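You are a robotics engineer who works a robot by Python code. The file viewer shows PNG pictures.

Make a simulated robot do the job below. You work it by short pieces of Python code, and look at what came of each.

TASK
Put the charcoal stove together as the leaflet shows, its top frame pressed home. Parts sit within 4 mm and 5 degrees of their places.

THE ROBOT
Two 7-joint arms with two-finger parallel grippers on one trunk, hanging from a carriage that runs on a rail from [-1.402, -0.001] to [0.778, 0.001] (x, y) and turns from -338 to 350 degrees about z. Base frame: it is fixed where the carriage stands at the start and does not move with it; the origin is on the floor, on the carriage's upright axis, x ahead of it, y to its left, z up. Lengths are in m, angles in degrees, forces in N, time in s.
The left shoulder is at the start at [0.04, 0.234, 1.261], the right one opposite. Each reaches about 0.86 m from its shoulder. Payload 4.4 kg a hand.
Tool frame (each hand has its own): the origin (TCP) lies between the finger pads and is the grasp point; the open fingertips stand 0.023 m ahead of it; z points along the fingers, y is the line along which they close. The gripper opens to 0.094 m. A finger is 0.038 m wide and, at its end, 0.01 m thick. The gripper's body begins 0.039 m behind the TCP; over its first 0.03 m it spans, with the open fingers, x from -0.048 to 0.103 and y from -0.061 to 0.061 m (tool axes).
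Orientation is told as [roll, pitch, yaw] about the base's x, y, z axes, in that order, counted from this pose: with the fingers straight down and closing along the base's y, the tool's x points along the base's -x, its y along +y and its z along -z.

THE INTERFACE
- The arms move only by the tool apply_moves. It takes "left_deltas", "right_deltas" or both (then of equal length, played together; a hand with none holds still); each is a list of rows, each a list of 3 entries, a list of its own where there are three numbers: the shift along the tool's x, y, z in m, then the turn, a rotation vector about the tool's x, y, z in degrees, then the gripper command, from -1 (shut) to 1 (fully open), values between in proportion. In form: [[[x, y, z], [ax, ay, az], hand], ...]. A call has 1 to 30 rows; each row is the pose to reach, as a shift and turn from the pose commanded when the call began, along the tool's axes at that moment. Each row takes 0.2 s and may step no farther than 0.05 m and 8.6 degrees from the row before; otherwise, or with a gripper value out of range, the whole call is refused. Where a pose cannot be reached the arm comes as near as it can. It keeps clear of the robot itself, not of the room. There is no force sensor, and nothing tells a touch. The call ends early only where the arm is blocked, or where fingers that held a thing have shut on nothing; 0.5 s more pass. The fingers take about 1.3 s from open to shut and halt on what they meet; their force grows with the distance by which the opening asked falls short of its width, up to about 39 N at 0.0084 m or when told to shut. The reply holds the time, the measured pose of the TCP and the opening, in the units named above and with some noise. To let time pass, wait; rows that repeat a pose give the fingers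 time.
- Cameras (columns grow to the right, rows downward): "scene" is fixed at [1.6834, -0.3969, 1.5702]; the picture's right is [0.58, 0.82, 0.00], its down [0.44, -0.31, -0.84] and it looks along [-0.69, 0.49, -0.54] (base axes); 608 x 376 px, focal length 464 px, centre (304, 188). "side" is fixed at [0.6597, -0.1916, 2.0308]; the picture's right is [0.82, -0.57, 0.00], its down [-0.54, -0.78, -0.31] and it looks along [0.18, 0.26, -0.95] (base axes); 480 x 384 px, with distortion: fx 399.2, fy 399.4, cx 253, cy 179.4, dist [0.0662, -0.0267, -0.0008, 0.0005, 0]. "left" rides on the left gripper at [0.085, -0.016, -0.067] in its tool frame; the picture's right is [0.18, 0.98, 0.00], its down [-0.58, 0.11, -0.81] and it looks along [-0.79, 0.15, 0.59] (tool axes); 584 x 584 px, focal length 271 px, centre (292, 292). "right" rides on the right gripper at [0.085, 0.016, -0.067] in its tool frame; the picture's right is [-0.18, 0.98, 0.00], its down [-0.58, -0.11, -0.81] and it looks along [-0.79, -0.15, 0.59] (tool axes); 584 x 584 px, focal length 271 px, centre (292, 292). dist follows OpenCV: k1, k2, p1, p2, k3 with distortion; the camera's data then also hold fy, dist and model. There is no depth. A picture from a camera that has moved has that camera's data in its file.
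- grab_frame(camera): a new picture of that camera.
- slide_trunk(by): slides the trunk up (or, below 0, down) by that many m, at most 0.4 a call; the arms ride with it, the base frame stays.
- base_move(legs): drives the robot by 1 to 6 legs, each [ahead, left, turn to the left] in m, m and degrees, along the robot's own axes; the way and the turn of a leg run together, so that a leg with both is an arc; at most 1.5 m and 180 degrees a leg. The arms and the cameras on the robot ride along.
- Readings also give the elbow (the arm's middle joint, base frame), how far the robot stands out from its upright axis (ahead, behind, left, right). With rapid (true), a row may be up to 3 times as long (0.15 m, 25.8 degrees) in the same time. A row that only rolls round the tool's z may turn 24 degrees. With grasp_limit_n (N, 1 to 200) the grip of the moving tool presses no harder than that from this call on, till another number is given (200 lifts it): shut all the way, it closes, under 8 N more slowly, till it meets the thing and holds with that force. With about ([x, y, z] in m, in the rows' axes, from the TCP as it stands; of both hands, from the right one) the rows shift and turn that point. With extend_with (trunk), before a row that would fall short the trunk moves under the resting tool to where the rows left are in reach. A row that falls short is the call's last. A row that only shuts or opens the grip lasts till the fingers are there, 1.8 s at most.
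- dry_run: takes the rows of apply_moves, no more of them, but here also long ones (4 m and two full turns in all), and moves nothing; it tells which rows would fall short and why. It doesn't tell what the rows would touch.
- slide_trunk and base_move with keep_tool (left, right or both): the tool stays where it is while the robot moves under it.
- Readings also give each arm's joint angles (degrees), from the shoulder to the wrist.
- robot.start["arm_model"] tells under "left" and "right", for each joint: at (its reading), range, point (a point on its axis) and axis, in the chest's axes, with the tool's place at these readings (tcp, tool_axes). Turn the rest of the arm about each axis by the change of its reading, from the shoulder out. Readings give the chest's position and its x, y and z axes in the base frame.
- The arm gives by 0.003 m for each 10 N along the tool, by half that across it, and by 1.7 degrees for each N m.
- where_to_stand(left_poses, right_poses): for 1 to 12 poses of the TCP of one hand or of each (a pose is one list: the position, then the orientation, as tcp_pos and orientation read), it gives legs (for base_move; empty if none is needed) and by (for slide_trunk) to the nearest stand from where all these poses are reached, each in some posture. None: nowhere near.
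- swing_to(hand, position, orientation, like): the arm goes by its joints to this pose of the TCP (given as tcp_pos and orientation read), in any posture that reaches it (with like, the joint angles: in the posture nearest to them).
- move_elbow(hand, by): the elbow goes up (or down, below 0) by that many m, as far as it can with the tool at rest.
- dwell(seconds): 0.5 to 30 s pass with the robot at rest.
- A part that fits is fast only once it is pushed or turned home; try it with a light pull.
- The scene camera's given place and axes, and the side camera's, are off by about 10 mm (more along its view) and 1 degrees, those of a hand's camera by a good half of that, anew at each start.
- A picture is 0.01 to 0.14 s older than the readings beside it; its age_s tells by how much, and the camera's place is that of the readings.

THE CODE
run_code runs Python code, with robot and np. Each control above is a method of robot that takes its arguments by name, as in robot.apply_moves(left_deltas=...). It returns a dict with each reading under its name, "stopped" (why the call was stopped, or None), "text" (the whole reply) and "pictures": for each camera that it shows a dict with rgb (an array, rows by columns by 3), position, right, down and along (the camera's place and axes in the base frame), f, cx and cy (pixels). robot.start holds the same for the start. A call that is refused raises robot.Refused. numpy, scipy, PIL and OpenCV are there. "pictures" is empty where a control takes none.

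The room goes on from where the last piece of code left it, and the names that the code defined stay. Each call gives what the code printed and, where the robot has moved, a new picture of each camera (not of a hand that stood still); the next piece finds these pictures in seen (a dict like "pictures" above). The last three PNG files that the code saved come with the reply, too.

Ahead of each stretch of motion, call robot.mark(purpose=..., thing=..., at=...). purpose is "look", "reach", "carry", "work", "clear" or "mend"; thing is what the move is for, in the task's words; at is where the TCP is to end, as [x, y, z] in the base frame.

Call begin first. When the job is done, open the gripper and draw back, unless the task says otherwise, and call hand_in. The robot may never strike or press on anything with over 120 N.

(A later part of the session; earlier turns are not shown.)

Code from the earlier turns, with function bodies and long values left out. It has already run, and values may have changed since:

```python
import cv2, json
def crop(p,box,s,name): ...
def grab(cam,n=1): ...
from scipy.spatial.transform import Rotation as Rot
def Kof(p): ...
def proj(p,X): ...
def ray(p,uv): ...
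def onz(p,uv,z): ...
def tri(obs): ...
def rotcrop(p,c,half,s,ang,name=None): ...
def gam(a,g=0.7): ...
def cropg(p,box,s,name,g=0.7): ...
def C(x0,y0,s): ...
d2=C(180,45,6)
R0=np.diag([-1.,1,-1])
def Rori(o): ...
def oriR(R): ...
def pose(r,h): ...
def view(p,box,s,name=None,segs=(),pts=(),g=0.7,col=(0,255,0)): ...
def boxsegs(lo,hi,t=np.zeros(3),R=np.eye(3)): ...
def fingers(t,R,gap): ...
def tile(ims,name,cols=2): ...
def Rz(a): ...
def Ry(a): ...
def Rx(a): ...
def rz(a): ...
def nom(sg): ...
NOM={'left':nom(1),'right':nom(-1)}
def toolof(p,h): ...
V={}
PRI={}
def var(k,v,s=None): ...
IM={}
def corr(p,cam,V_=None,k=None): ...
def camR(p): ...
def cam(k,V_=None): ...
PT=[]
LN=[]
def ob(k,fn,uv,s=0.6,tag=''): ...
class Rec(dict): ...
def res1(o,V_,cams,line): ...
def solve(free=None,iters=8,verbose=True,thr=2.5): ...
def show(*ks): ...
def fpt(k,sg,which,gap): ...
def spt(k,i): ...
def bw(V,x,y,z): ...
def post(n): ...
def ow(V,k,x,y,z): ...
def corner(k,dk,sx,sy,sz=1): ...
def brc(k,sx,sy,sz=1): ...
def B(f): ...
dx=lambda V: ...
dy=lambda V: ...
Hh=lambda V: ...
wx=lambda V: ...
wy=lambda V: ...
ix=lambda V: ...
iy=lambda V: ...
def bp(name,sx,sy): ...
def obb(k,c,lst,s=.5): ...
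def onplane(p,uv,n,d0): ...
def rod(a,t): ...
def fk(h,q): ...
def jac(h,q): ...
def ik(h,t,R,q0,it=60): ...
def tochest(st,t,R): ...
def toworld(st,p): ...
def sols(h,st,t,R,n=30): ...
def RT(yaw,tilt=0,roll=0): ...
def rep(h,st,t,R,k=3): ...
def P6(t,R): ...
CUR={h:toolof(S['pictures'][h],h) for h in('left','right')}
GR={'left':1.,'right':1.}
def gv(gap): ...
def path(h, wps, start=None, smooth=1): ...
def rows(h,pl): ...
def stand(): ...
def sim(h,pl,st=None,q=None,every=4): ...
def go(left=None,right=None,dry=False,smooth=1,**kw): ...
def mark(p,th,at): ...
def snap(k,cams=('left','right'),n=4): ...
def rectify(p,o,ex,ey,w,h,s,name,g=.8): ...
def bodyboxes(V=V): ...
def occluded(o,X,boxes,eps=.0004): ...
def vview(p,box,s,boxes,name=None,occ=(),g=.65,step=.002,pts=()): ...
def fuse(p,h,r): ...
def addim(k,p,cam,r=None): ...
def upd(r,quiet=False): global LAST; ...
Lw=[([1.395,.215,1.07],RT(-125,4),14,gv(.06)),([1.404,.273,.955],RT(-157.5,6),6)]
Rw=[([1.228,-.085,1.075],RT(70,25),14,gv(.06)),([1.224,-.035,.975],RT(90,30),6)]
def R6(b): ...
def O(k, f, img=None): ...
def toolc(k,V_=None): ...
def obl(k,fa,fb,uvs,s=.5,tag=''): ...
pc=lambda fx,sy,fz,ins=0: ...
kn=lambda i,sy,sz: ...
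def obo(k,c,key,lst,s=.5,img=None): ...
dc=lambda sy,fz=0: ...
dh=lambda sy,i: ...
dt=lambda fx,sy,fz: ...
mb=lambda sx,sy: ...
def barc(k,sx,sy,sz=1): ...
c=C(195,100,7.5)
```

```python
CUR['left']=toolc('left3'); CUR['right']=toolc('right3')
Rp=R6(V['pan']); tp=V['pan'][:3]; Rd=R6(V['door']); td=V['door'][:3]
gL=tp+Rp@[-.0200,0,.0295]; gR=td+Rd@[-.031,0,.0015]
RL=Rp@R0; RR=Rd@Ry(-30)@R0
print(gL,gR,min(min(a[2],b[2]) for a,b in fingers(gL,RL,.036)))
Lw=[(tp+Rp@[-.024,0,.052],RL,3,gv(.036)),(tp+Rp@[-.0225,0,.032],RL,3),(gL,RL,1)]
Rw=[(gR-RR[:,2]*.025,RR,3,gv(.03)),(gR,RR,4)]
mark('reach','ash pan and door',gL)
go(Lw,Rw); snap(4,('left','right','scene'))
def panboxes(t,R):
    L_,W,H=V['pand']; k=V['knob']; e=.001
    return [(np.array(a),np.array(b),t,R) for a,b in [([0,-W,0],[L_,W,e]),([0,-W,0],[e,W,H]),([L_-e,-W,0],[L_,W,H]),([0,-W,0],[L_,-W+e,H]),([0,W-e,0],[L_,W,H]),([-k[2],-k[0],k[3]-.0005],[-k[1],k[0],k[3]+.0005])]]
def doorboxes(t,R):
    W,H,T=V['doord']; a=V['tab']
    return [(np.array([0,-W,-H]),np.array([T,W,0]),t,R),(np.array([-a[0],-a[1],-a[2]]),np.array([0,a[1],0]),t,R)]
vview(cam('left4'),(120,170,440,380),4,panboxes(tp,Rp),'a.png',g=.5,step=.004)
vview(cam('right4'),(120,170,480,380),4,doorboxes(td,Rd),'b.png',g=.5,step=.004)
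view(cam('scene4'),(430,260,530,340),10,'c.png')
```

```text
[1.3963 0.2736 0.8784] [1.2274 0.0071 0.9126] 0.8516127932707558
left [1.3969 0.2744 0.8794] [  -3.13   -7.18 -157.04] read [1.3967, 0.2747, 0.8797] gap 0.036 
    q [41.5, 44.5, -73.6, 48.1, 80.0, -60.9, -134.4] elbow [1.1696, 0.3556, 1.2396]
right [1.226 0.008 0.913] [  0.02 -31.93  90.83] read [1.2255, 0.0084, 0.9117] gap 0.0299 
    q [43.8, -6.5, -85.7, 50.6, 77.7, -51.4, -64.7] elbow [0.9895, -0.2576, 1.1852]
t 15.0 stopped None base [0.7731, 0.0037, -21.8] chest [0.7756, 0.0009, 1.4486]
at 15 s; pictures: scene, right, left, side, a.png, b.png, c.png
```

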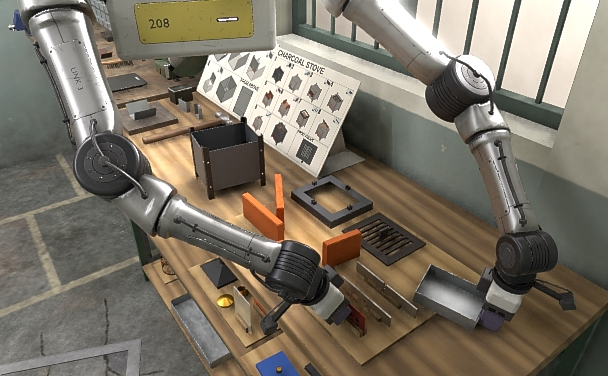

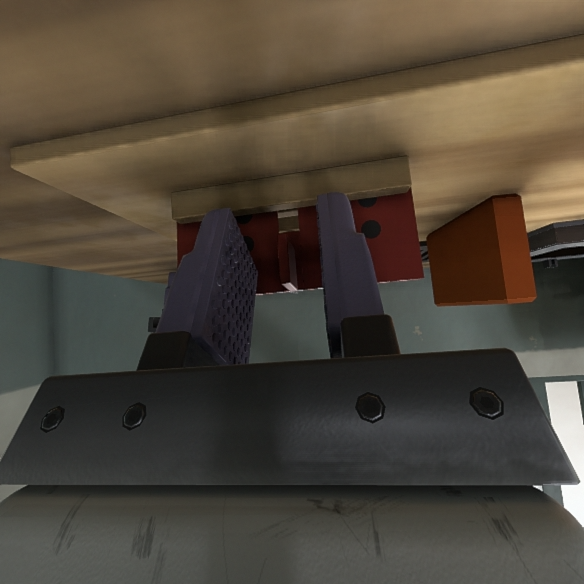

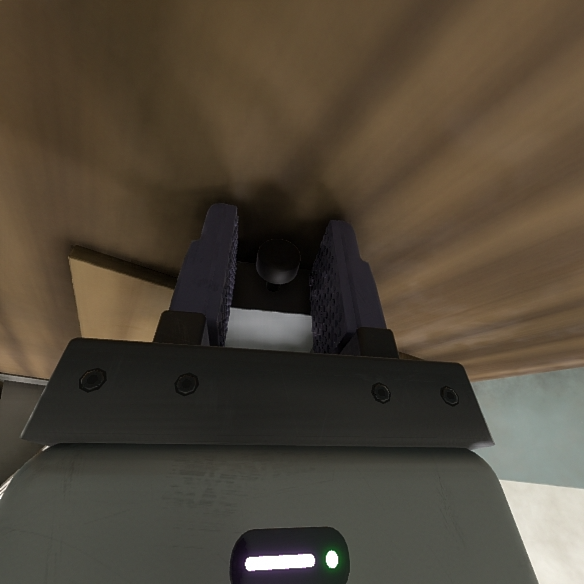

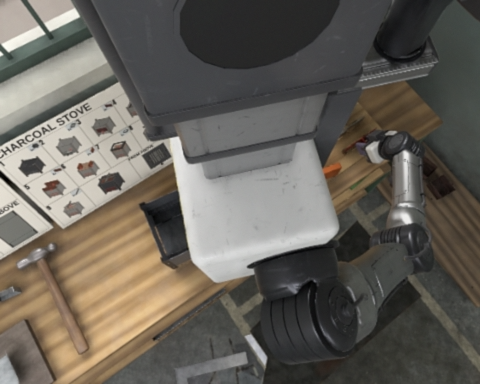

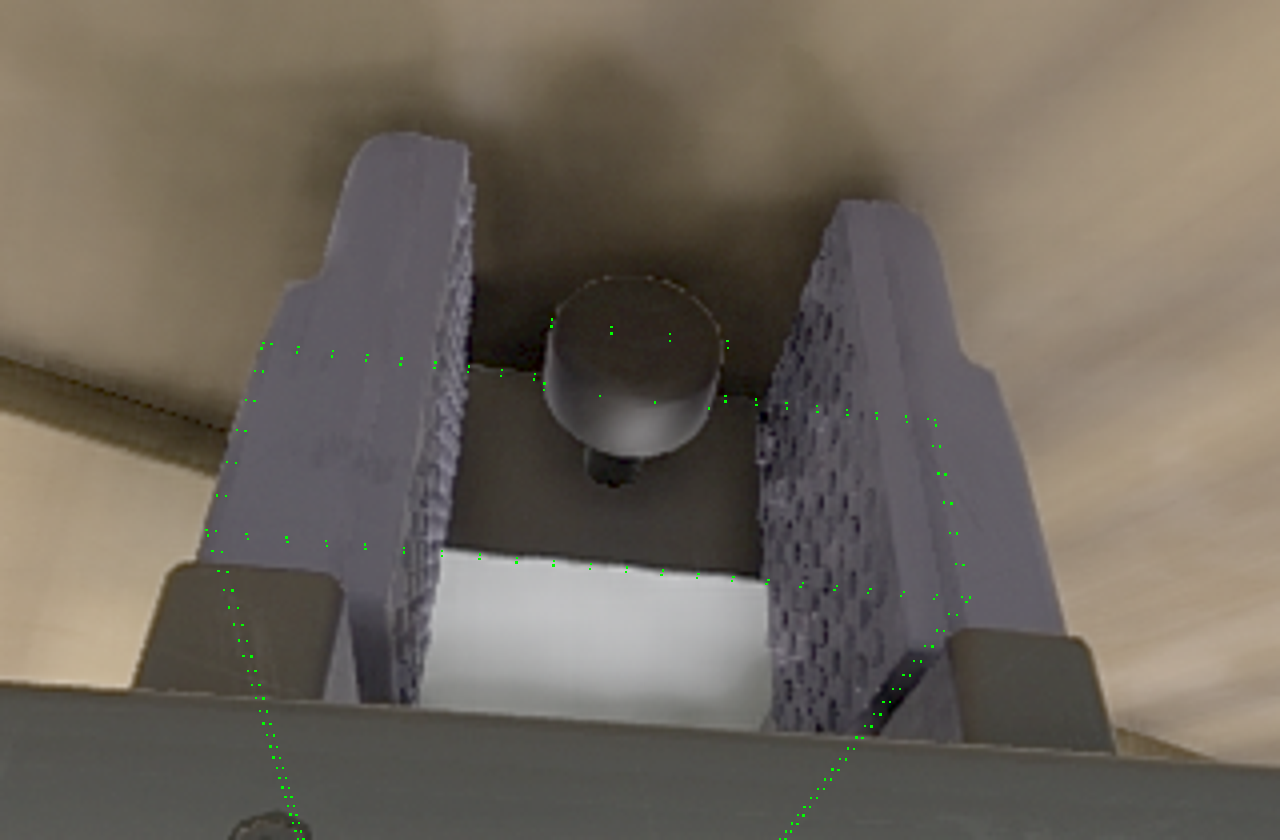

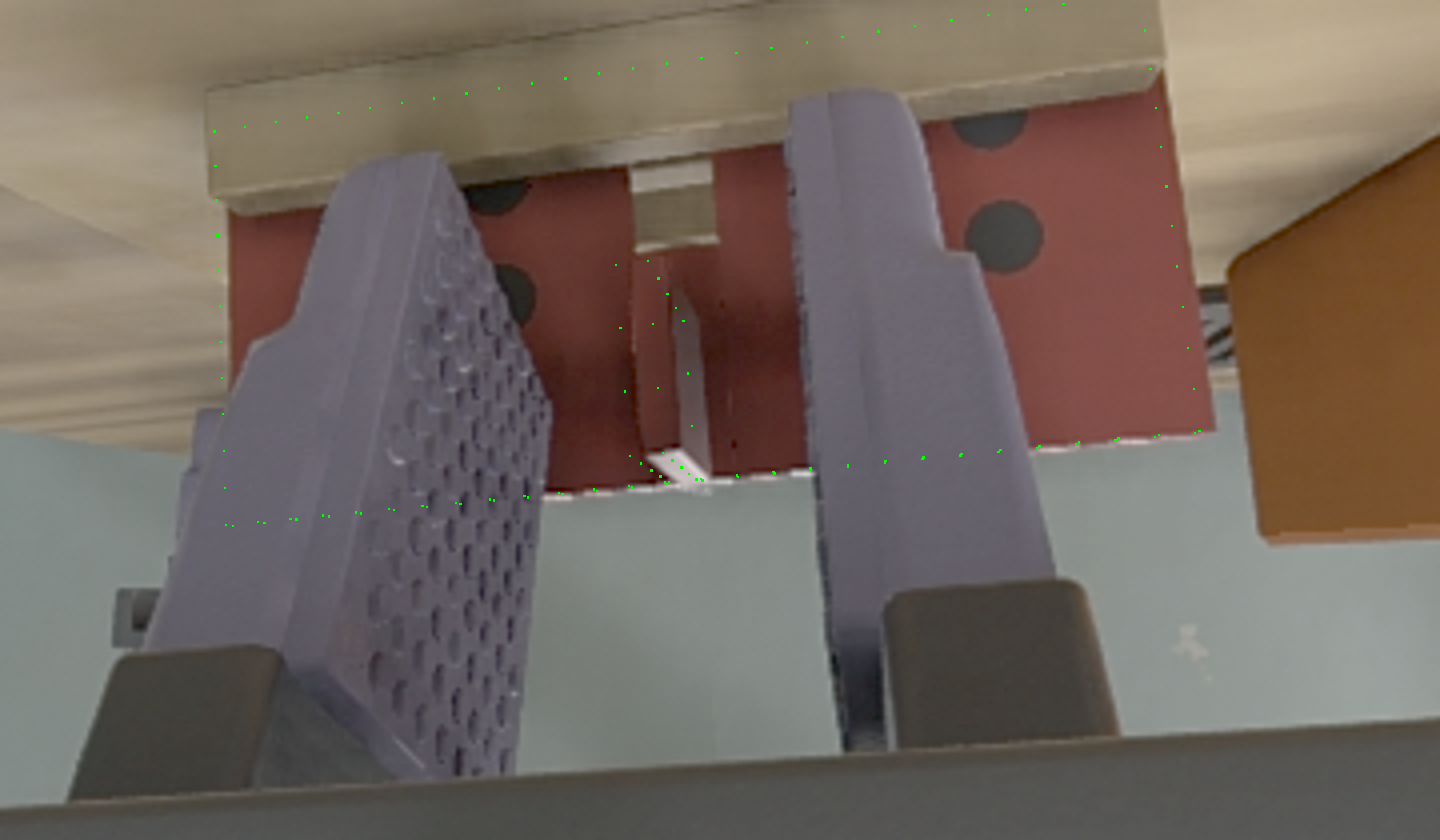

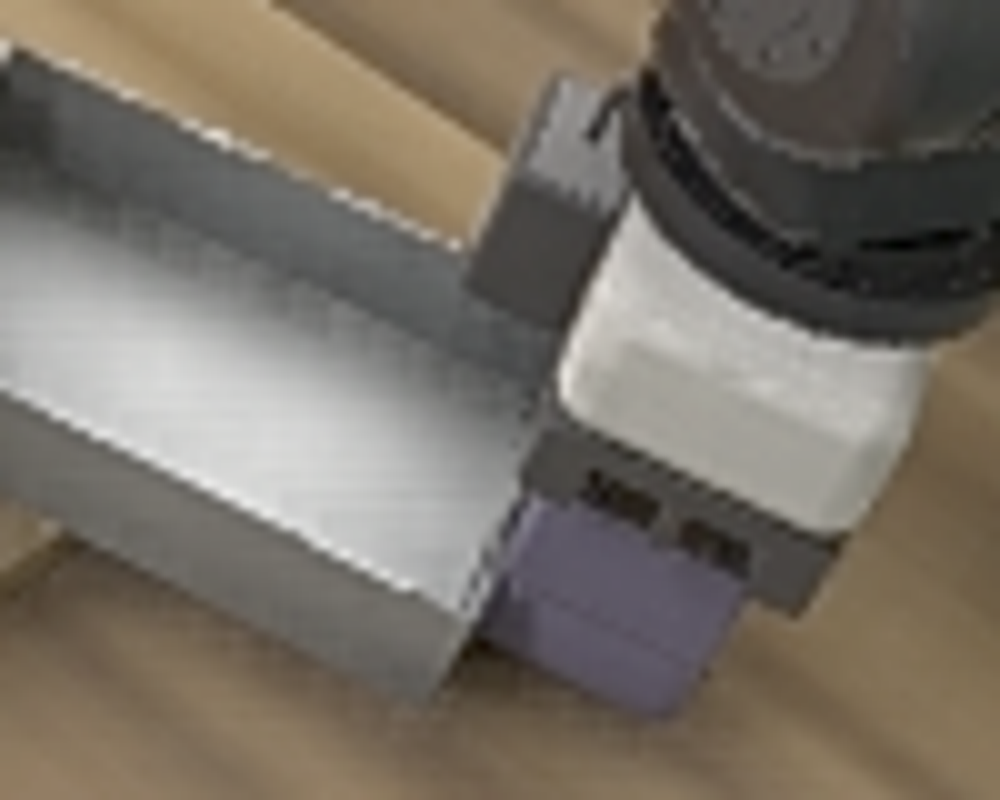

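```python
for k in V:
    if k[:2]=='i_': PRI[k]=(PRI[k][0],np.array([.0007]*3+[.07]*3))
_addim=addim
def addim(k,p,cam,r=None):
    _addim(k,p,cam,r)
    if cam in NOM: PRI['i_'+k]=(np.zeros(6),np.array([.0007]*3+[.07]*3))
c=C(120,170,4)
obo('right4',c,'door',[(dc(1),(1216,429)),(dh(1,1),(1004,236)),(dt(1,-1,0),(646,455)),(dt(1,1,0),(679,450)),(dt(0,1,0),(712,478)),(dt(0,1,1),(699,312)),(lambda V:(0,V['notch'][0],-V['notch'][1]),(719,243)),(lambda V:(0,-V['notch'][0],-V['notch'][1]),(635,252))],.5)
obl('right4',O('door',dc(-1)),O('door',dc(-1,1)),[c(227,220),c(230,380)]); obl('right4',O('door',dc(1)),O('door',dc(1,1)),[c(1165,90)]); obl('right4',O('door',dc(1)),O('door',dc(-1)),[c(550,494)])
ob('right4',corner('mat','matd',1,-1),(11,166.5),.8,'m');ob('right4',mb(1,-1),(13.5,147),.8,'m')
ob('left4',corner('mat','matd',1,1),(68.5,257.5),.8,'m')
ob('right4',fpt('right4',-1,'n',.03),c(441,152),1,'f');ob('right4',fpt('right4',-1,'f',.03),c(553,402),1,'f');ob('right4',fpt('right4',1,'n',.03),c(790,102),1,'f')
# finger and screw points ride with the corrected tool pose
def fpt2(k,sg,which,gap):
    def fn(V):
        t,R=toolc(k,V); w,e,z,zr=V['fing']; y=sg*(gap/2+e)
        return t+R@np.array({'n':[w,y,z],'f':[-w,y,z],'r':[w,y,zr]}[which])
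    return fn
def rewrap(o,k):
    cl=dict(zip(o[1].__code__.co_freevars,[x.cell_contents for x in o[1].__closure__])); t0,R_=cl['t'],cl['R']; f=o[1]
    def fn(V): t,R=toolc(k,V); return t+R@(R_.T@(f(V)-t0))
    return (o[0],fn,o[2],o[3],'g'+o[4])
PT[:]=[rewrap(o,o[0]) if (o[4][:4] in('fing','scre') or o[4]=='f') else o for o in PT]
ob('left4',fpt2('left4',-1,'n',.036),c(468,141),.7,'gf');ob('left4',fpt2('left4',1,'n',.036),c(841,199),.7,'gf')
obo('left4',c,'pan',[(kn(2,0,-1),(632,274)),(kn(1,0,1),(627,459)),(kn(2,1,0),(725,348)),(kn(1,-1,0),(543,385))],.8)
obl('left4',O('pan',pc(0,-1,1,.0)),O('pan',pc(0,1,1,.0)),[c(445,548),c(765,579)])
obl('left4',O('pan',pc(0,-1,0)),O('pan',pc(0,1,0)),[c(480,366),c(750,396)])
solve(); show('zb','zm','c_left','c_right','pan','pand','knob','door','doord','tab','notch','i_left3','i_right3','i_left4','i_right4')
def inpart(key,k):
    t,R=toolc(k); b=V[key]; Rp=R6(b); return Rp.T@(t-b[:3]),oriR(Rp.T@R)
print(inpart('pan','left4'),inpart('door','right4'))
```

```text
rms 0.61 618
  big right4 m [-2.2  0.9]
  big right4 gf [-0.2  2.7]
zb [0.8509] +- [0.0006]
zm [0.0073] +- [0.0003]
c_left [0.0054 0.     0.0006 0.2498 0.304  0.5542] +- [0.0001 0.0004 0.0005 0.0638 0.0631 0.0538]
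c_right [ 0.0026 -0.0005  0.0122 -0.3394  0.6264 -0.6587] +- [0.0002 0.0004 0.0004 0.0815 0.0721 0.056 ]
pan [   1.3732    0.2657    0.852    -3.2529   -7.3853 -157.095 ] +- [0.0005 0.0004 0.0007 0.2251 0.2556 0.1288]
pand [0.1231 0.0447 0.0288] +- [0.0006 0.0002 0.0003]
knob [0.0095 0.0138 0.0236 0.0145] +- [0.0002 0.0005 0.0005 0.0006]
door [ 1.2264  0.0378  0.913   0.0651 -2.583  90.6371] +- [0.0004 0.0006 0.0006 0.1331 0.4569 0.1714]
doord [0.0576 0.0518 0.0015] +- [0.0003 0.0015 0.0003]
tab [0.0228 0.0017 0.0195] +- [0.0005 0.0001 0.0002]
notch [0.0051 0.028 ] +- [0.0001 0.0002]
i_left3 [-0.0003  0.0004  0.0003 -0.0207 -0.0106 -0.0058] +- [0.0005 0.0004 0.0005 0.0645 0.0611 0.0608]
i_right3 [ 0.0004 -0.0007 -0.0003  0.0432  0.0161 -0.0013] +- [0.0004 0.0004 0.0005 0.0663 0.0637 0.0629]
i_left4 [ 0.0001  0.0002 -0.0002 -0.0047 -0.0013  0.0096] +- [0.0004 0.0005 0.0005 0.0687 0.0681 0.0672]
i_right4 [-0.001   0.0002  0.0001 -0.0021 -0.0223 -0.0076] +- [0.0004 0.0004 0.0004 0.0684 0.0653 0.0639]
(array([-0.0215, -0.0004,  0.0308]), array([0.1391, 0.2034, 0.0572])) (array([-0.0298, -0.0003,  0.0015]), array([ -0.0597, -29.342 ,   0.209 ]))
at 15 s; pictures: none, as the robot has not moved
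```

```python
CUR['left']=toolc('left4'); CUR['right']=toolc('right4')
Rp=R6(V['pan']); tp=V['pan'][:3]
gL=tp+Rp@[-.0198,0,.030]; RL=Rp@R0
mark('reach','ash pan and door',gL)
go([(gL,RL,1),(None,None,1,-1)],[(None,None,1),(None,None,1,-1)],smooth=0)
tl=CUR['left'][0]; tr=CUR['right'][0]; Rd=R6(V['door'])
mark('carry','ash pan and door',tl+[-.005,-.005,.085])
go([(tl+[0,0,.02],None,3),(tl+[-.005,-.005,.085],RT(-150),4)],[(tr+Rd[:,2]*.022,None,3),(tr+[0,-.004,.085],RT(90.6,30),4)])
snap(5,('left','right','scene'))
```

```text
left [1.3951 0.2748 0.8792] [  -3.67   -7.35 -157.03] read [1.3948, 0.2757, 0.8795] gap 0.0179 
    q [41.5, 44.4, -73.7, 48.3, 79.9, -61.4, -134.0] elbow [1.1696, 0.3556, 1.2396]
right [1.2272 0.0081 0.9126] [  0.34 -32.28  90.65] read [1.2257, 0.0086, 0.9119] gap 0.0034 
    q [43.8, -6.6, -85.4, 50.2, 78.2, -51.6, -65.2] elbow [0.991, -0.2598, 1.1848]
t 15.9 stopped None base [0.7731, 0.0037, -21.8] chest [0.7756, 0.001, 1.4486]
left [1.3927 0.2723 0.9277] [  -1.73   -4.31 -154.01] read [1.3931, 0.2736, 0.9284] gap 0.0179 
    q [43.4, 52.9, -75.8, 64.2, 77.9, -60.7, -121.8] elbow [1.1689, 0.3988, 1.2757]
right [1.2269 0.0054 0.9613] [ -0.2  -31.08  90.75] read [1.227, 0.0062, 0.9604] gap 0.0001 
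    q [48.2, -2.3, -87.6, 62.8, 75.7, -54.2, -54.1] elbow [0.9984, -0.2924, 1.2026]
t 17.3 stopped stopped in row 6 (right hand): the held thing left the tool; the commanded pose is now the measured one base [0.7731, 0.0037, -21.8] chest [0.7756, 0.0011, 1.4488]
time: 17.3
left_tcp_pos: [1.3931, 0.2736, 0.9284]
left_orientation: [-1.7, -4.3, -154.0]
left_finger_gap: 0.0179
left_joint angles: [43.4, 52.9, -75.8, 64.2, 77.9, -60.7, -121.8]
left_elbow: [1.1689, 0.3988, 1.2757]
right_tcp_pos: [1.227, 0.0062, 0.9604]
right_orientation: [-0.2, -31.1, 90.7]
right_finger_gap: 0.0001
right_joint angles: [48.2, -2.3, -87.6, 62.8, 75.7, -54.2, -54.1]
right_elbow: [0.9984, -0.2924, 1.2026]
left joints allow a turn about the tool's z of: [50.0, -300.0]
right joints allow a turn about the tool's z of: [240.0, -120.0]
trunk travel left (down, up): [-0.586, 0.184]
robot x, y, heading: [0.7731, 0.0037, -21.8]
stands out: [0.549, 0.094, 0.588, 0.294]
chest position: [0.7756, 0.0011, 1.4488]
chest axes: [[0.9294, -0.3691, 0.0], [0.3691, 0.9294, 0.0002], [-0.0001, -0.0002, 1.0]]
stopped in row 6 (right hand): the held thing left the tool; the commanded pose is now the measured one
at 17 s; pictures: scene, right, left, side
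```

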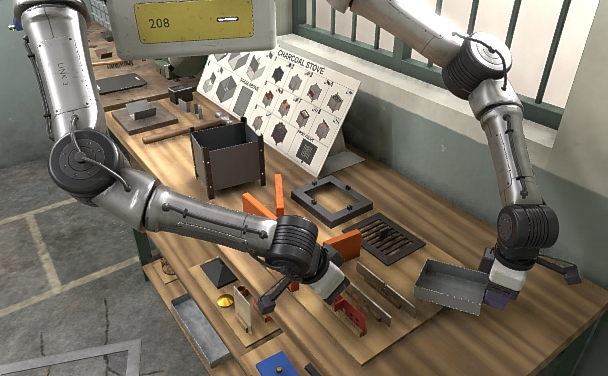

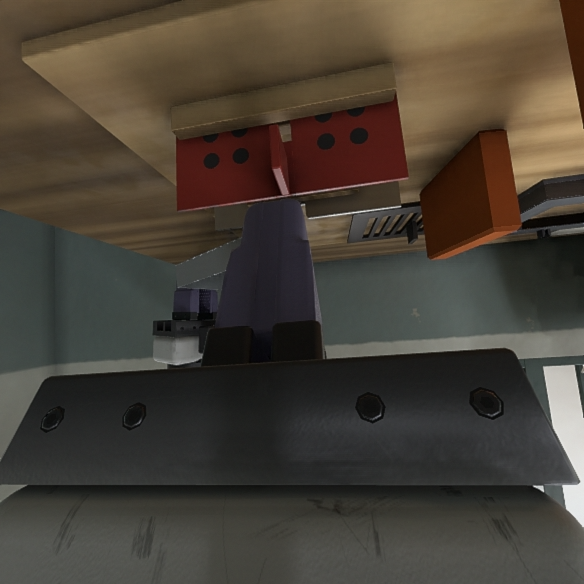

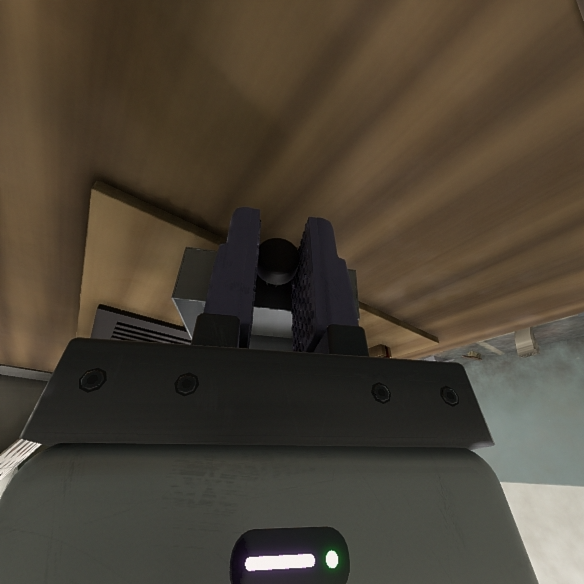

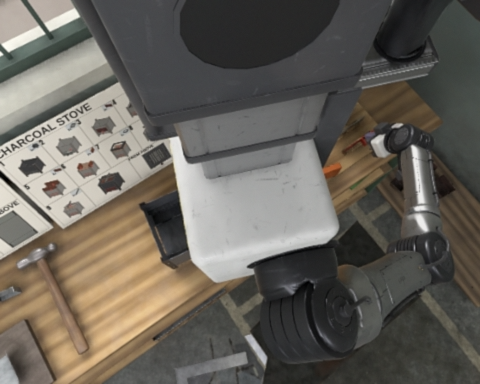

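```python
vview(cam('right5'),(140,50,440,330),4.5,doorboxes(V['door'][:3],R6(V['door'])),'a.png',g=.5,step=.004)
def inhand(key,k=None,tool=None):
    t,R=tool or toolc(k); b=V[key]; return t+R@R0@b[:3],R@R0@R6(b)
var('panh',[.0198,0,-.030,0,0,0])
vview(cam('left5'),(160,195,380,360),6,panboxes(*inhand('panh','left5')),'b.png',g=.5,step=.004)
vview(cam('scene5'),(405,240,525,330),10,panboxes(*inhand('panh','left5')),'c.png',step=.004)
```

```text
at 17 s; pictures: a.png, b.png, c.png
```

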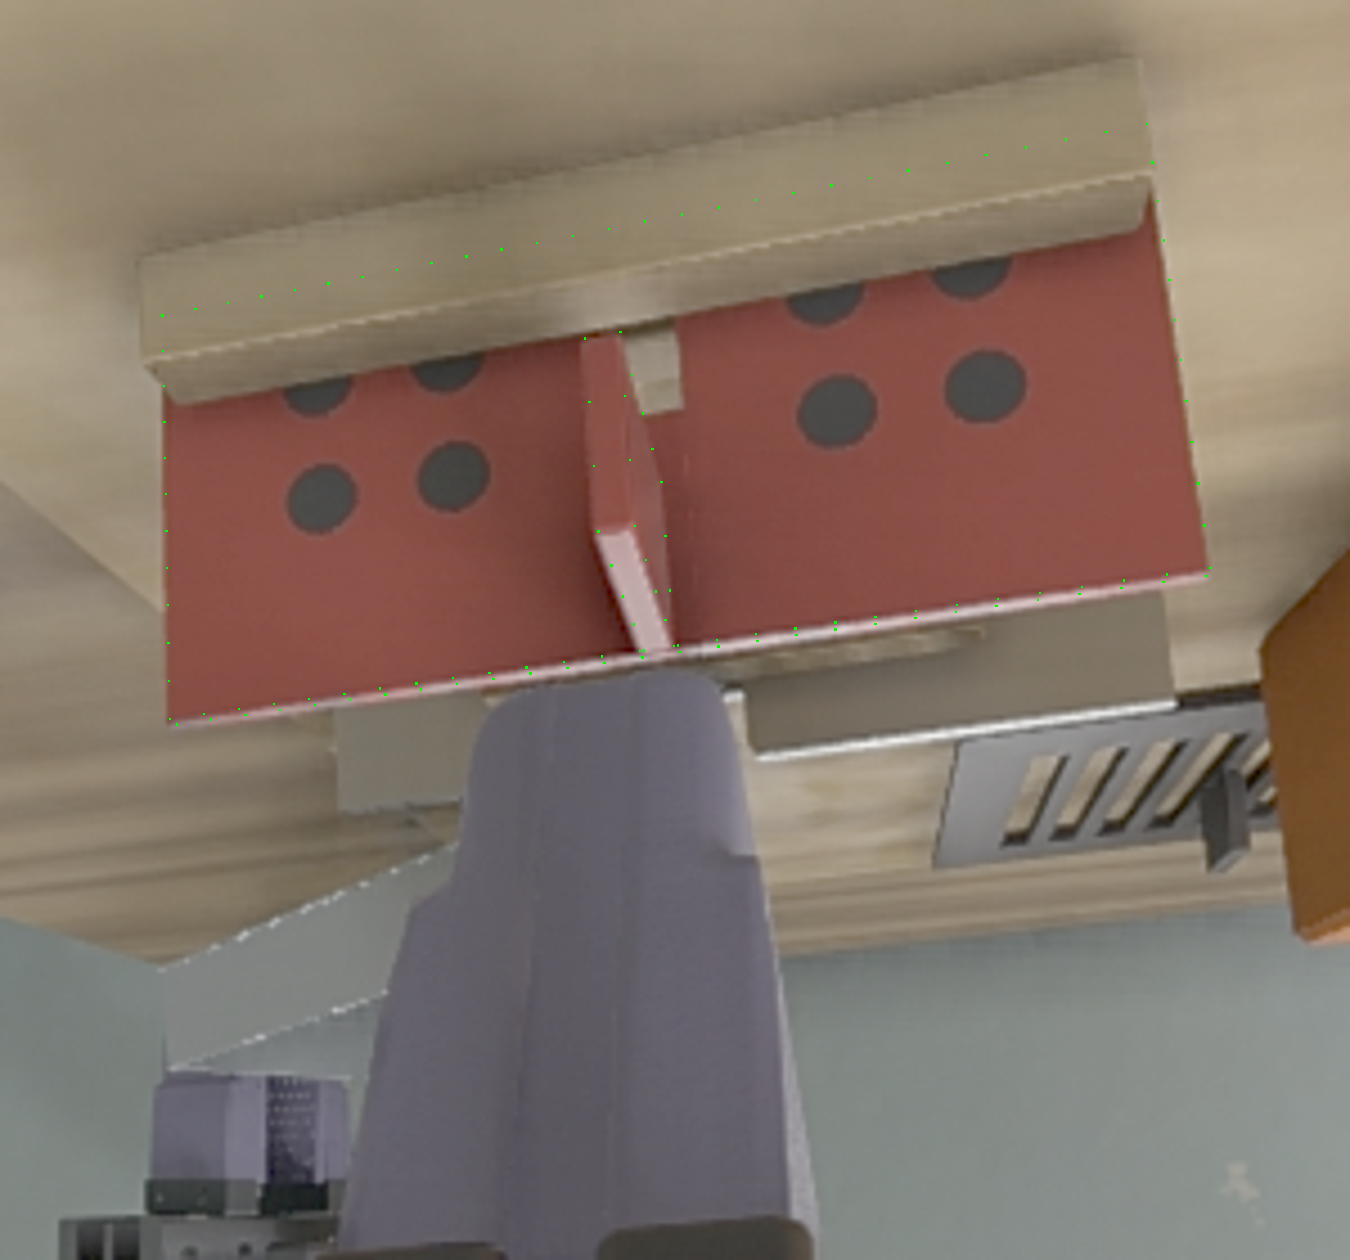

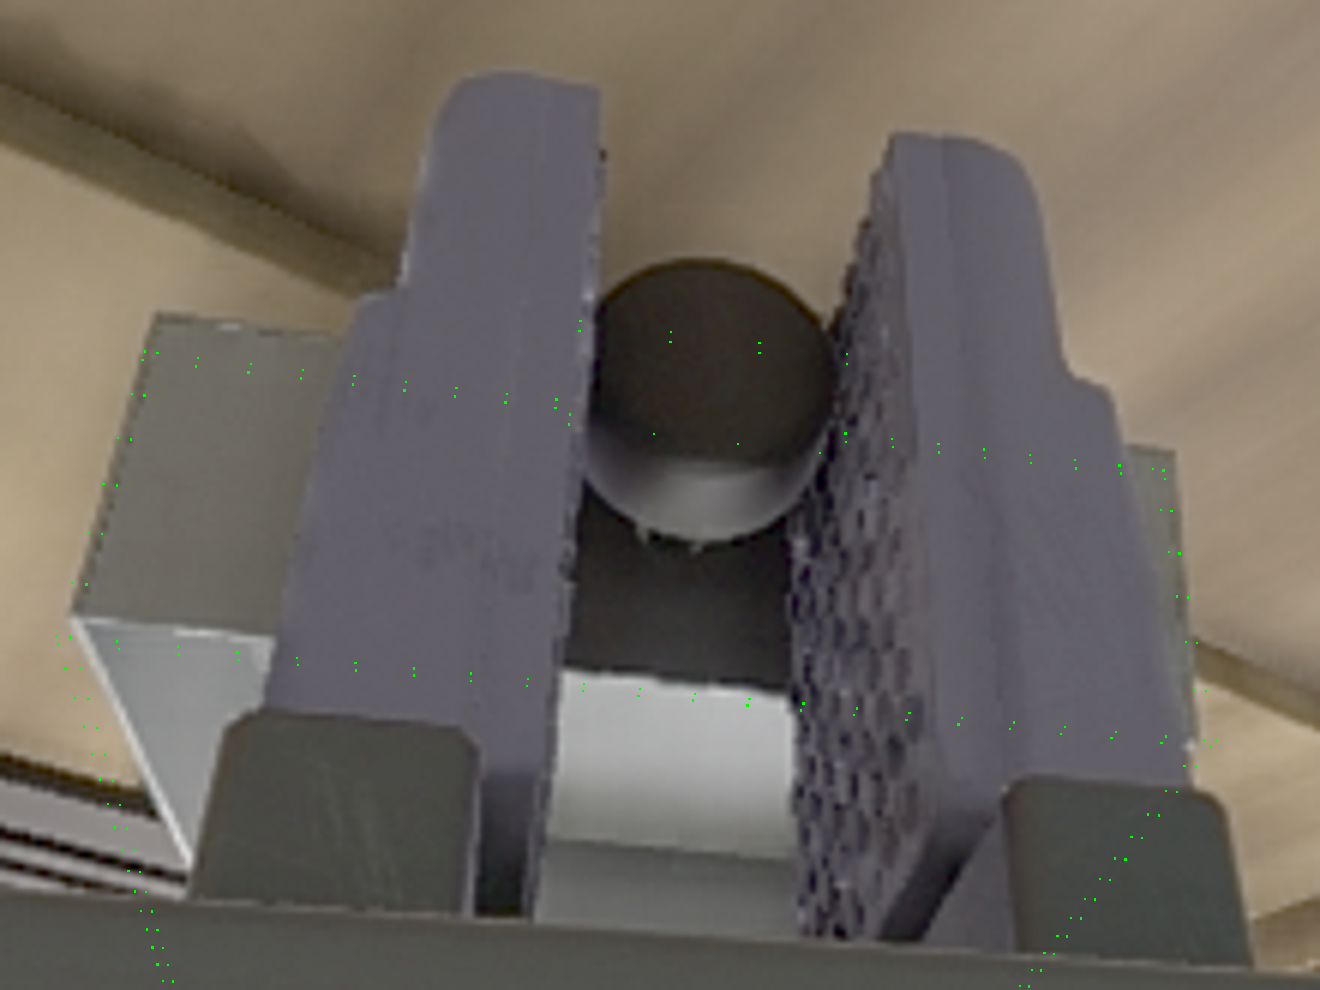

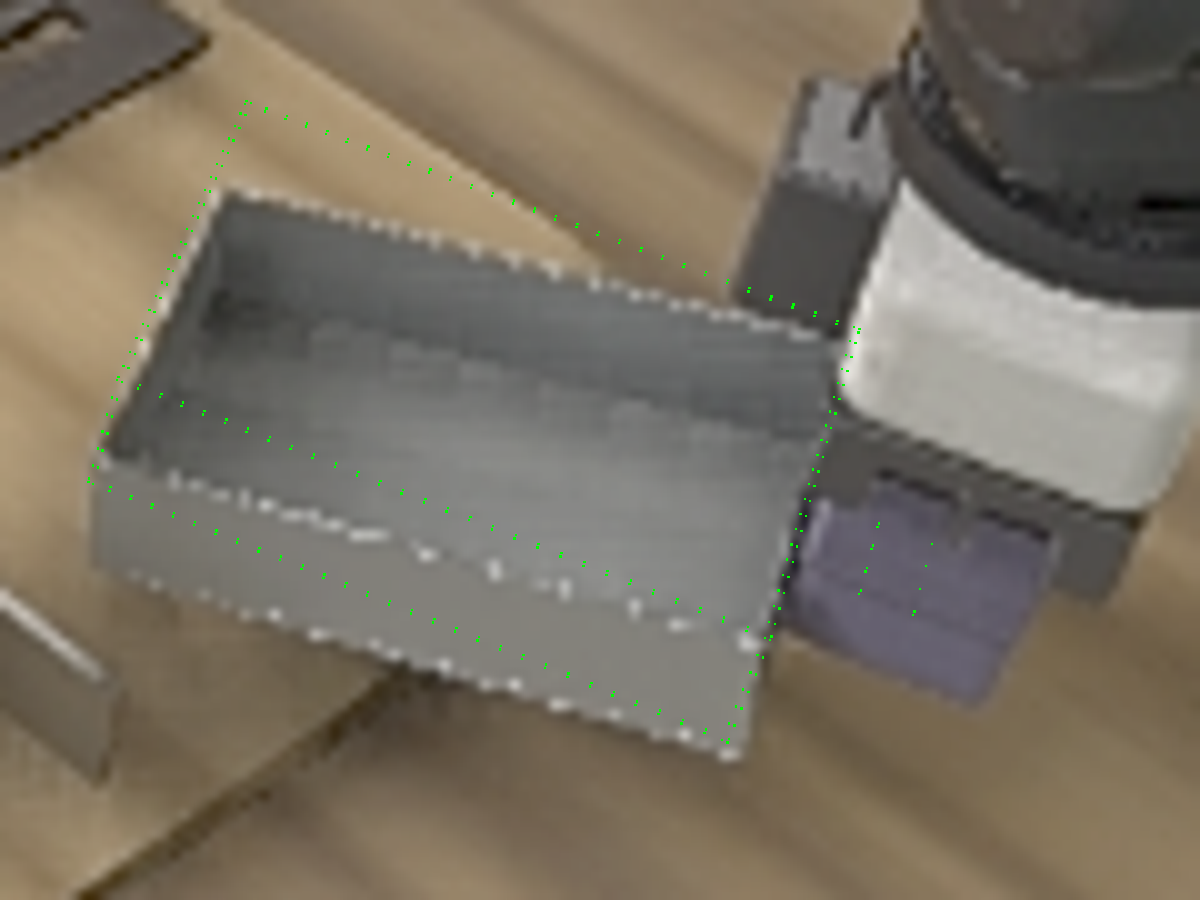

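```python
var('door2',V['door'].copy())
c=C(140,50,4.5)
obo('right5',c,'door2',[(dc(-1),(167,720)),(dc(1),(1209,569)),(dh(-1,1),(322,498)),(dh(-1,0),(453,476)),(dh(1,0),(837,411)),(dh(1,1),(985,386)),(dt(1,-1,0),(594,532)),(dt(1,1,0),(630,527)),(dt(1,-1,1),(582,341)),(dt(1,1,1),(617,335)),(dt(0,-1,0),(640,653)),(dt(0,1,0),(674,648)),(lambda V:(0,V['notch'][0],-V['notch'][1]),(684,408))],.4)
ob('right5',barc('bar1',-1,0),c(1176,704),.5,'bar');ob('right5',barc('bar1',1,0),c(338,813),.6,'bar');ob('right5',corner('gr','grd',1,1),c(932,870),.5,'gr');ob('right5',corner('gr','grd',1,-1),c(957,741),.5,'gr')
ob('right5',corner('mat','matd',1,-1),(22.5,58),1,'m')
obo('left5',C(160,195,6),'panh',[(pc(0,-1,0),(155,313)),(pc(0,-1,1),(69,615)),(pc(0,1,0),(1176,452)),(pc(0,1,1),(1198,745))],.5,'left5')
c=C(160,195,6)
obl('left5',O('panh',pc(0,-1,1),'left5'),O('panh',pc(1,-1,1),'left5'),[c(186,868)]); obl('left5',O('panh',pc(1,-1,0,.001),'left5'),O('panh',pc(1,1,0,.001),'left5'),[c(552,838),c(790,858)])
obo('scene5',C(405,240,10),'panh',[(pc(1,-1,1),(218,183)),(pc(1,1,1),(96,462)),(pc(1,1,0),(92,565)),(pc(0,1,0),(742,763)),(pc(0,1,1),(765,648))],.6,'left5')
obo('right5',C(140,50,4.5),'panh',[(pc(0,1,0),(160,970)),(pc(0,1,1),(165,1070))],.6,'left5')
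solve(); show('zb','zm','c_left','c_right','panh','pand','knob','door','door2','doord','tab','notch','bard','gr')
b=V['panh']; print('finger corner in pan frame',R6(b).T@(np.array([.019,0,-.023])-b[:3]),'knob in hand',b[:3]+R6(b)@[-.0187,0,.0145])
p=cam('right5'); c=C(140,50,4.5)
zt=V['zb'][0]+V['zm'][0]
a=onz(p,c(1137,55),zt); print('holder',a,onplane(p,c(1152,174),(0,1,0),a[1])); zz=onplane(p,c(1152,174),(0,1,0),a[1])[2]; print(onz(p,c(1140,228),zz), O('door2',dc(1,1))(V))
```

```text
rms 0.6 679
  big right4 m [-2.2  0.9]
  big right4 gf [-0.3  2.8]
zb [0.8509] +- [0.0006]
zm [0.0073] +- [0.0003]
c_left [0.0054 0.     0.0006 0.2477 0.3102 0.5511] +- [0.0001 0.0004 0.0004 0.0624 0.0622 0.0531]
c_right [ 0.0025 -0.0005  0.0122 -0.3163  0.6565 -0.6622] +- [0.0001 0.0004 0.0004 0.0755 0.0664 0.0539]
panh [ 0.0176  0.0004 -0.0316  1.4838  8.9241  0.3012] +- [0.0005 0.0002 0.0006 0.2624 0.2174 0.3409]
pand [0.1231 0.0447 0.0286] +- [0.0005 0.0002 0.0002]
knob [0.0095 0.0137 0.0235 0.0143] +- [0.0002 0.0005 0.0005 0.0006]
door [ 1.2263  0.038   0.9129  0.0773 -2.6654 90.6552] +- [0.0003 0.0006 0.0006 0.1321 0.4113 0.1655]
door2 [ 1.2262  0.0378  0.9132  0.1566 -2.7217 90.8722] +- [0.0004 0.0007 0.0006 0.1542 0.4991 0.1917]
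doord [0.0577 0.0517 0.0015] +- [0.0003 0.0015 0.0003]
tab [0.0228 0.0017 0.0194] +- [0.0004 0.0001 0.0002]
notch [0.0051 0.0281] +- [0.0001 0.0002]
bard [0.0854 0.0694 0.0013 0.0272] +- [0.0004 0.0008 0.0005 0.0005]
gr [1.0945 0.2746 0.9517] +- [0.0006 0.0008 0.275 ]
finger corner in pan frame [ 0.0001 -0.0002  0.0087] knob in hand [ 0.0013 -0.0001 -0.0143]
holder [1.1701 0.034  0.8582] [1.1701 0.034  0.8716]
[1.1696 0.0413 0.8716] [1.1683 0.0394 0.8617]
at 17 s; pictures: none, as the robot has not moved
```

```python
CUR['left']=toolc('left5'); CUR['right']=toolc('right5')
Rd=R6(V['door2']); td=V['door2'][:3]; gR=td+Rd@[-.0302,0,-.0005]; RR=Rd@Ry(-30)@R0
mark('mend','door',gR)
go(right=[(gR+[0,-.004,.044],RR,3,gv(.024)),(gR,RR,5)])
snap(6,('right',))
r=go(right=[(None,None,1,-1),(None,None,1,-1)],smooth=0)
snap(7,('right',))
vview(cam('right6'),(150,150,450,330),4.5,doorboxes(td,Rd),'a.png',g=.5,step=.004)
vview(cam('right7'),(150,150,450,330),4.5,doorboxes(td,Rd),'b.png',g=.5,step=.004)
print(gR)
```

```text
left [1.3933 0.271  0.9266] [  -1.82   -4.47 -154.11] read [1.3935, 0.2716, 0.9268] gap 0.0178 
    q [43.5, 52.8, -75.8, 64.1, 77.9, -60.8, -121.9] elbow [1.1689, 0.3988, 1.2757]
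right [1.2261 0.0075 0.9118] [  0.26 -33.02  90.64] read [1.2258, 0.0084, 0.911] gap 0.0241 
    q [43.6, -6.4, -85.5, 49.9, 79.3, -51.0, -66.3] elbow [0.9897, -0.2595, 1.1851]
t 19.6 stopped None base [0.7731, 0.0037, -21.8] chest [0.7754, 0.0009, 1.4489]
left [1.3934 0.2712 0.9267] [  -1.83   -4.46 -154.11] read [1.3936, 0.2718, 0.9269] gap 0.0178 
    q [43.5, 52.8, -75.8, 64.1, 77.9, -60.8, -121.9] elbow [1.1689, 0.3988, 1.2757]
right [1.2275 0.008  0.9118] [  0.2  -33.02  90.64] read [1.227, 0.0092, 0.9114] gap 0.0033 
    q [43.6, -6.5, -85.5, 49.7, 79.3, -50.9, -66.4] elbow [0.9883, -0.2564, 1.1846]
t 20.7 stopped None base [0.7732, 0.0037, -21.8] chest [0.7755, 0.001, 1.4489]
[1.2266 0.0077 0.9112]
at 21 s; pictures: scene, right, side, a.png, b.png
```

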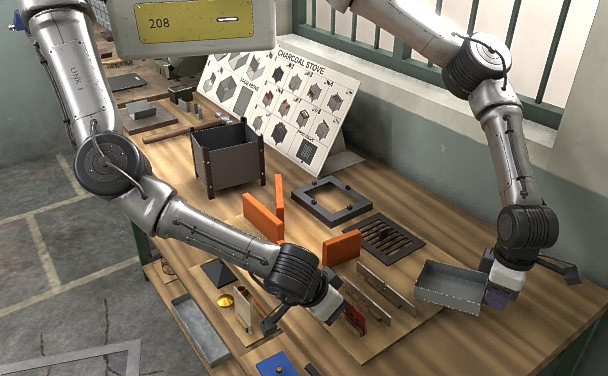

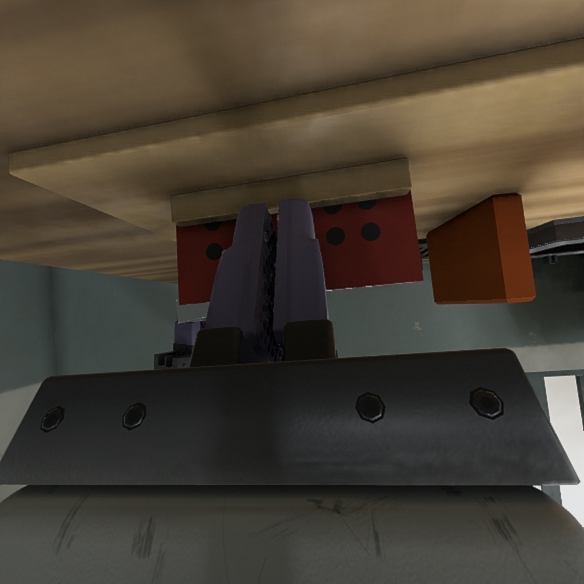

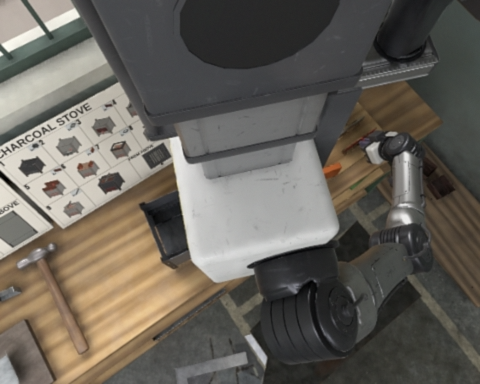

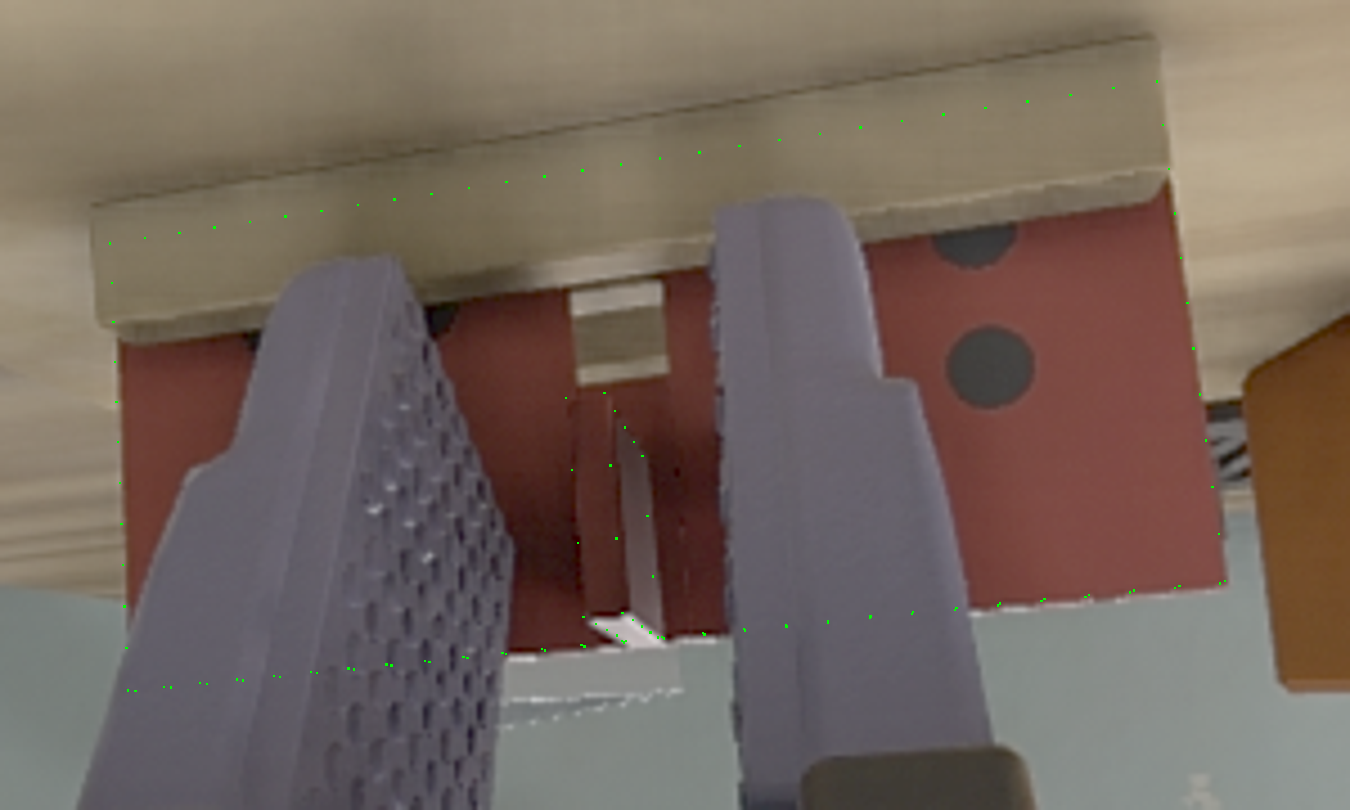

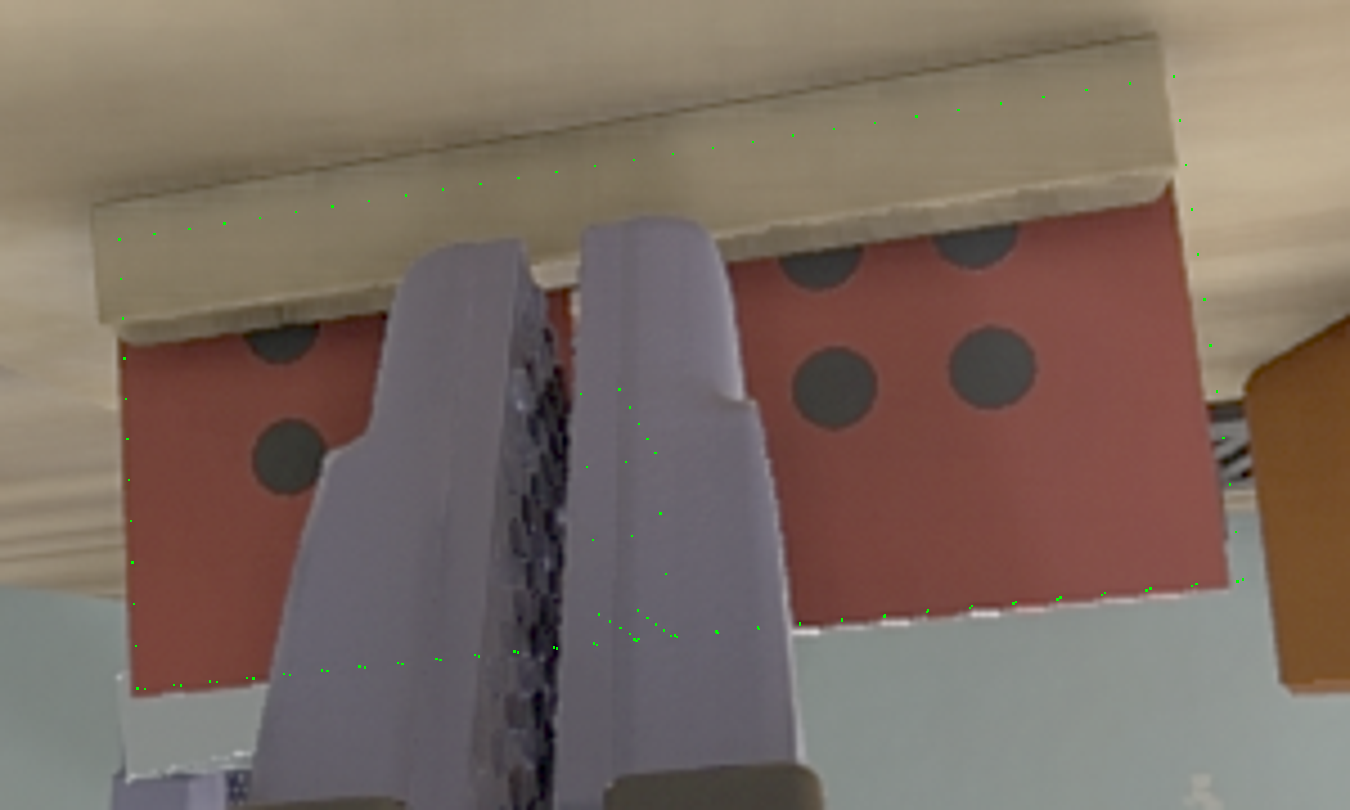

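```python
def go(left=None,right=None,dry=False,smooth=1,**kw):
    pls={h:path(h,w,smooth=smooth) for h,w in(('left',left),('right',right)) if w}
    n=max(len(p) for p in pls.values())
    for h in pls: pls[h]+= [pls[h][-1]]*(n-len(pls[h]))
    args={h+'_deltas':rows(h,p) for h,p in pls.items()}
    if dry:
        for h,p in pls.items():
            pp=[CUR[h]]+[x[:2] for x in p]
            print(h,n,'max step',max(np.linalg.norm(a[0]-b[0]) for a,b in zip(pp,pp[1:])).round(3),max(np.degrees(Rot.from_matrix(a[1].T@b[1]).magnitude()) for a,b in zip(pp,pp[1:])).round(1)); sim(h,p)
        print(robot.dry_run(**args)['text']); return
    old=dict(CUR); r=robot.apply_moves(**args,**kw)
    for h in pls: GR[h]=pls[h][-1][2]
    upd(r,True)
    for h in NOM:
        MEAS[h]=CUR[h]
        if r['stopped']: continue
        if h not in pls: CUR[h]=old[h]; continue
        t,R=pls[h][-1][:2]; tm,Rm=MEAS[h]
        print(h,'aim',t,oriR(R).round(1),'meas-aim mm',((tm-t)*1e3).round(1),'deg',Rot.from_matrix(Rm@R.T).as_rotvec(degrees=True).round(2),'gap',r[h+'_finger_gap'],'\n    q',r[h+'_joint angles'],'elbow',r[h+'_elbow'])
        if np.linalg.norm(t-old[h][0])<.12: CUR[h]=(t,R)
    return r
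MEAS={}
Rd=R6(V['door2']); CUR['right']=(gR,RR)
go(right=[(gR+[0,.0016,.008],RT(90.8,30.8),3)])
snap(8,('right','scene'))
view(cam('right8'),(150,130,450,330),4.5,'a.png',g=.5)
```

```text
t 22.0 stopped None base [0.7731, 0.0037, -21.8] chest [0.7755, 0.001, 1.4489]
right aim [1.2266 0.0093 0.9192] [  0.  -30.8  90.8] meas-aim mm [-0.1 -0.4  0.3] deg [-0.08  0.29 -0.07] gap 0.0033 
    q [44.8, -6.2, -86.9, 52.3, 76.7, -52.0, -61.6] elbow [0.997, -0.2595, 1.1877]
at 22 s; pictures: scene, right, side, a.png
```

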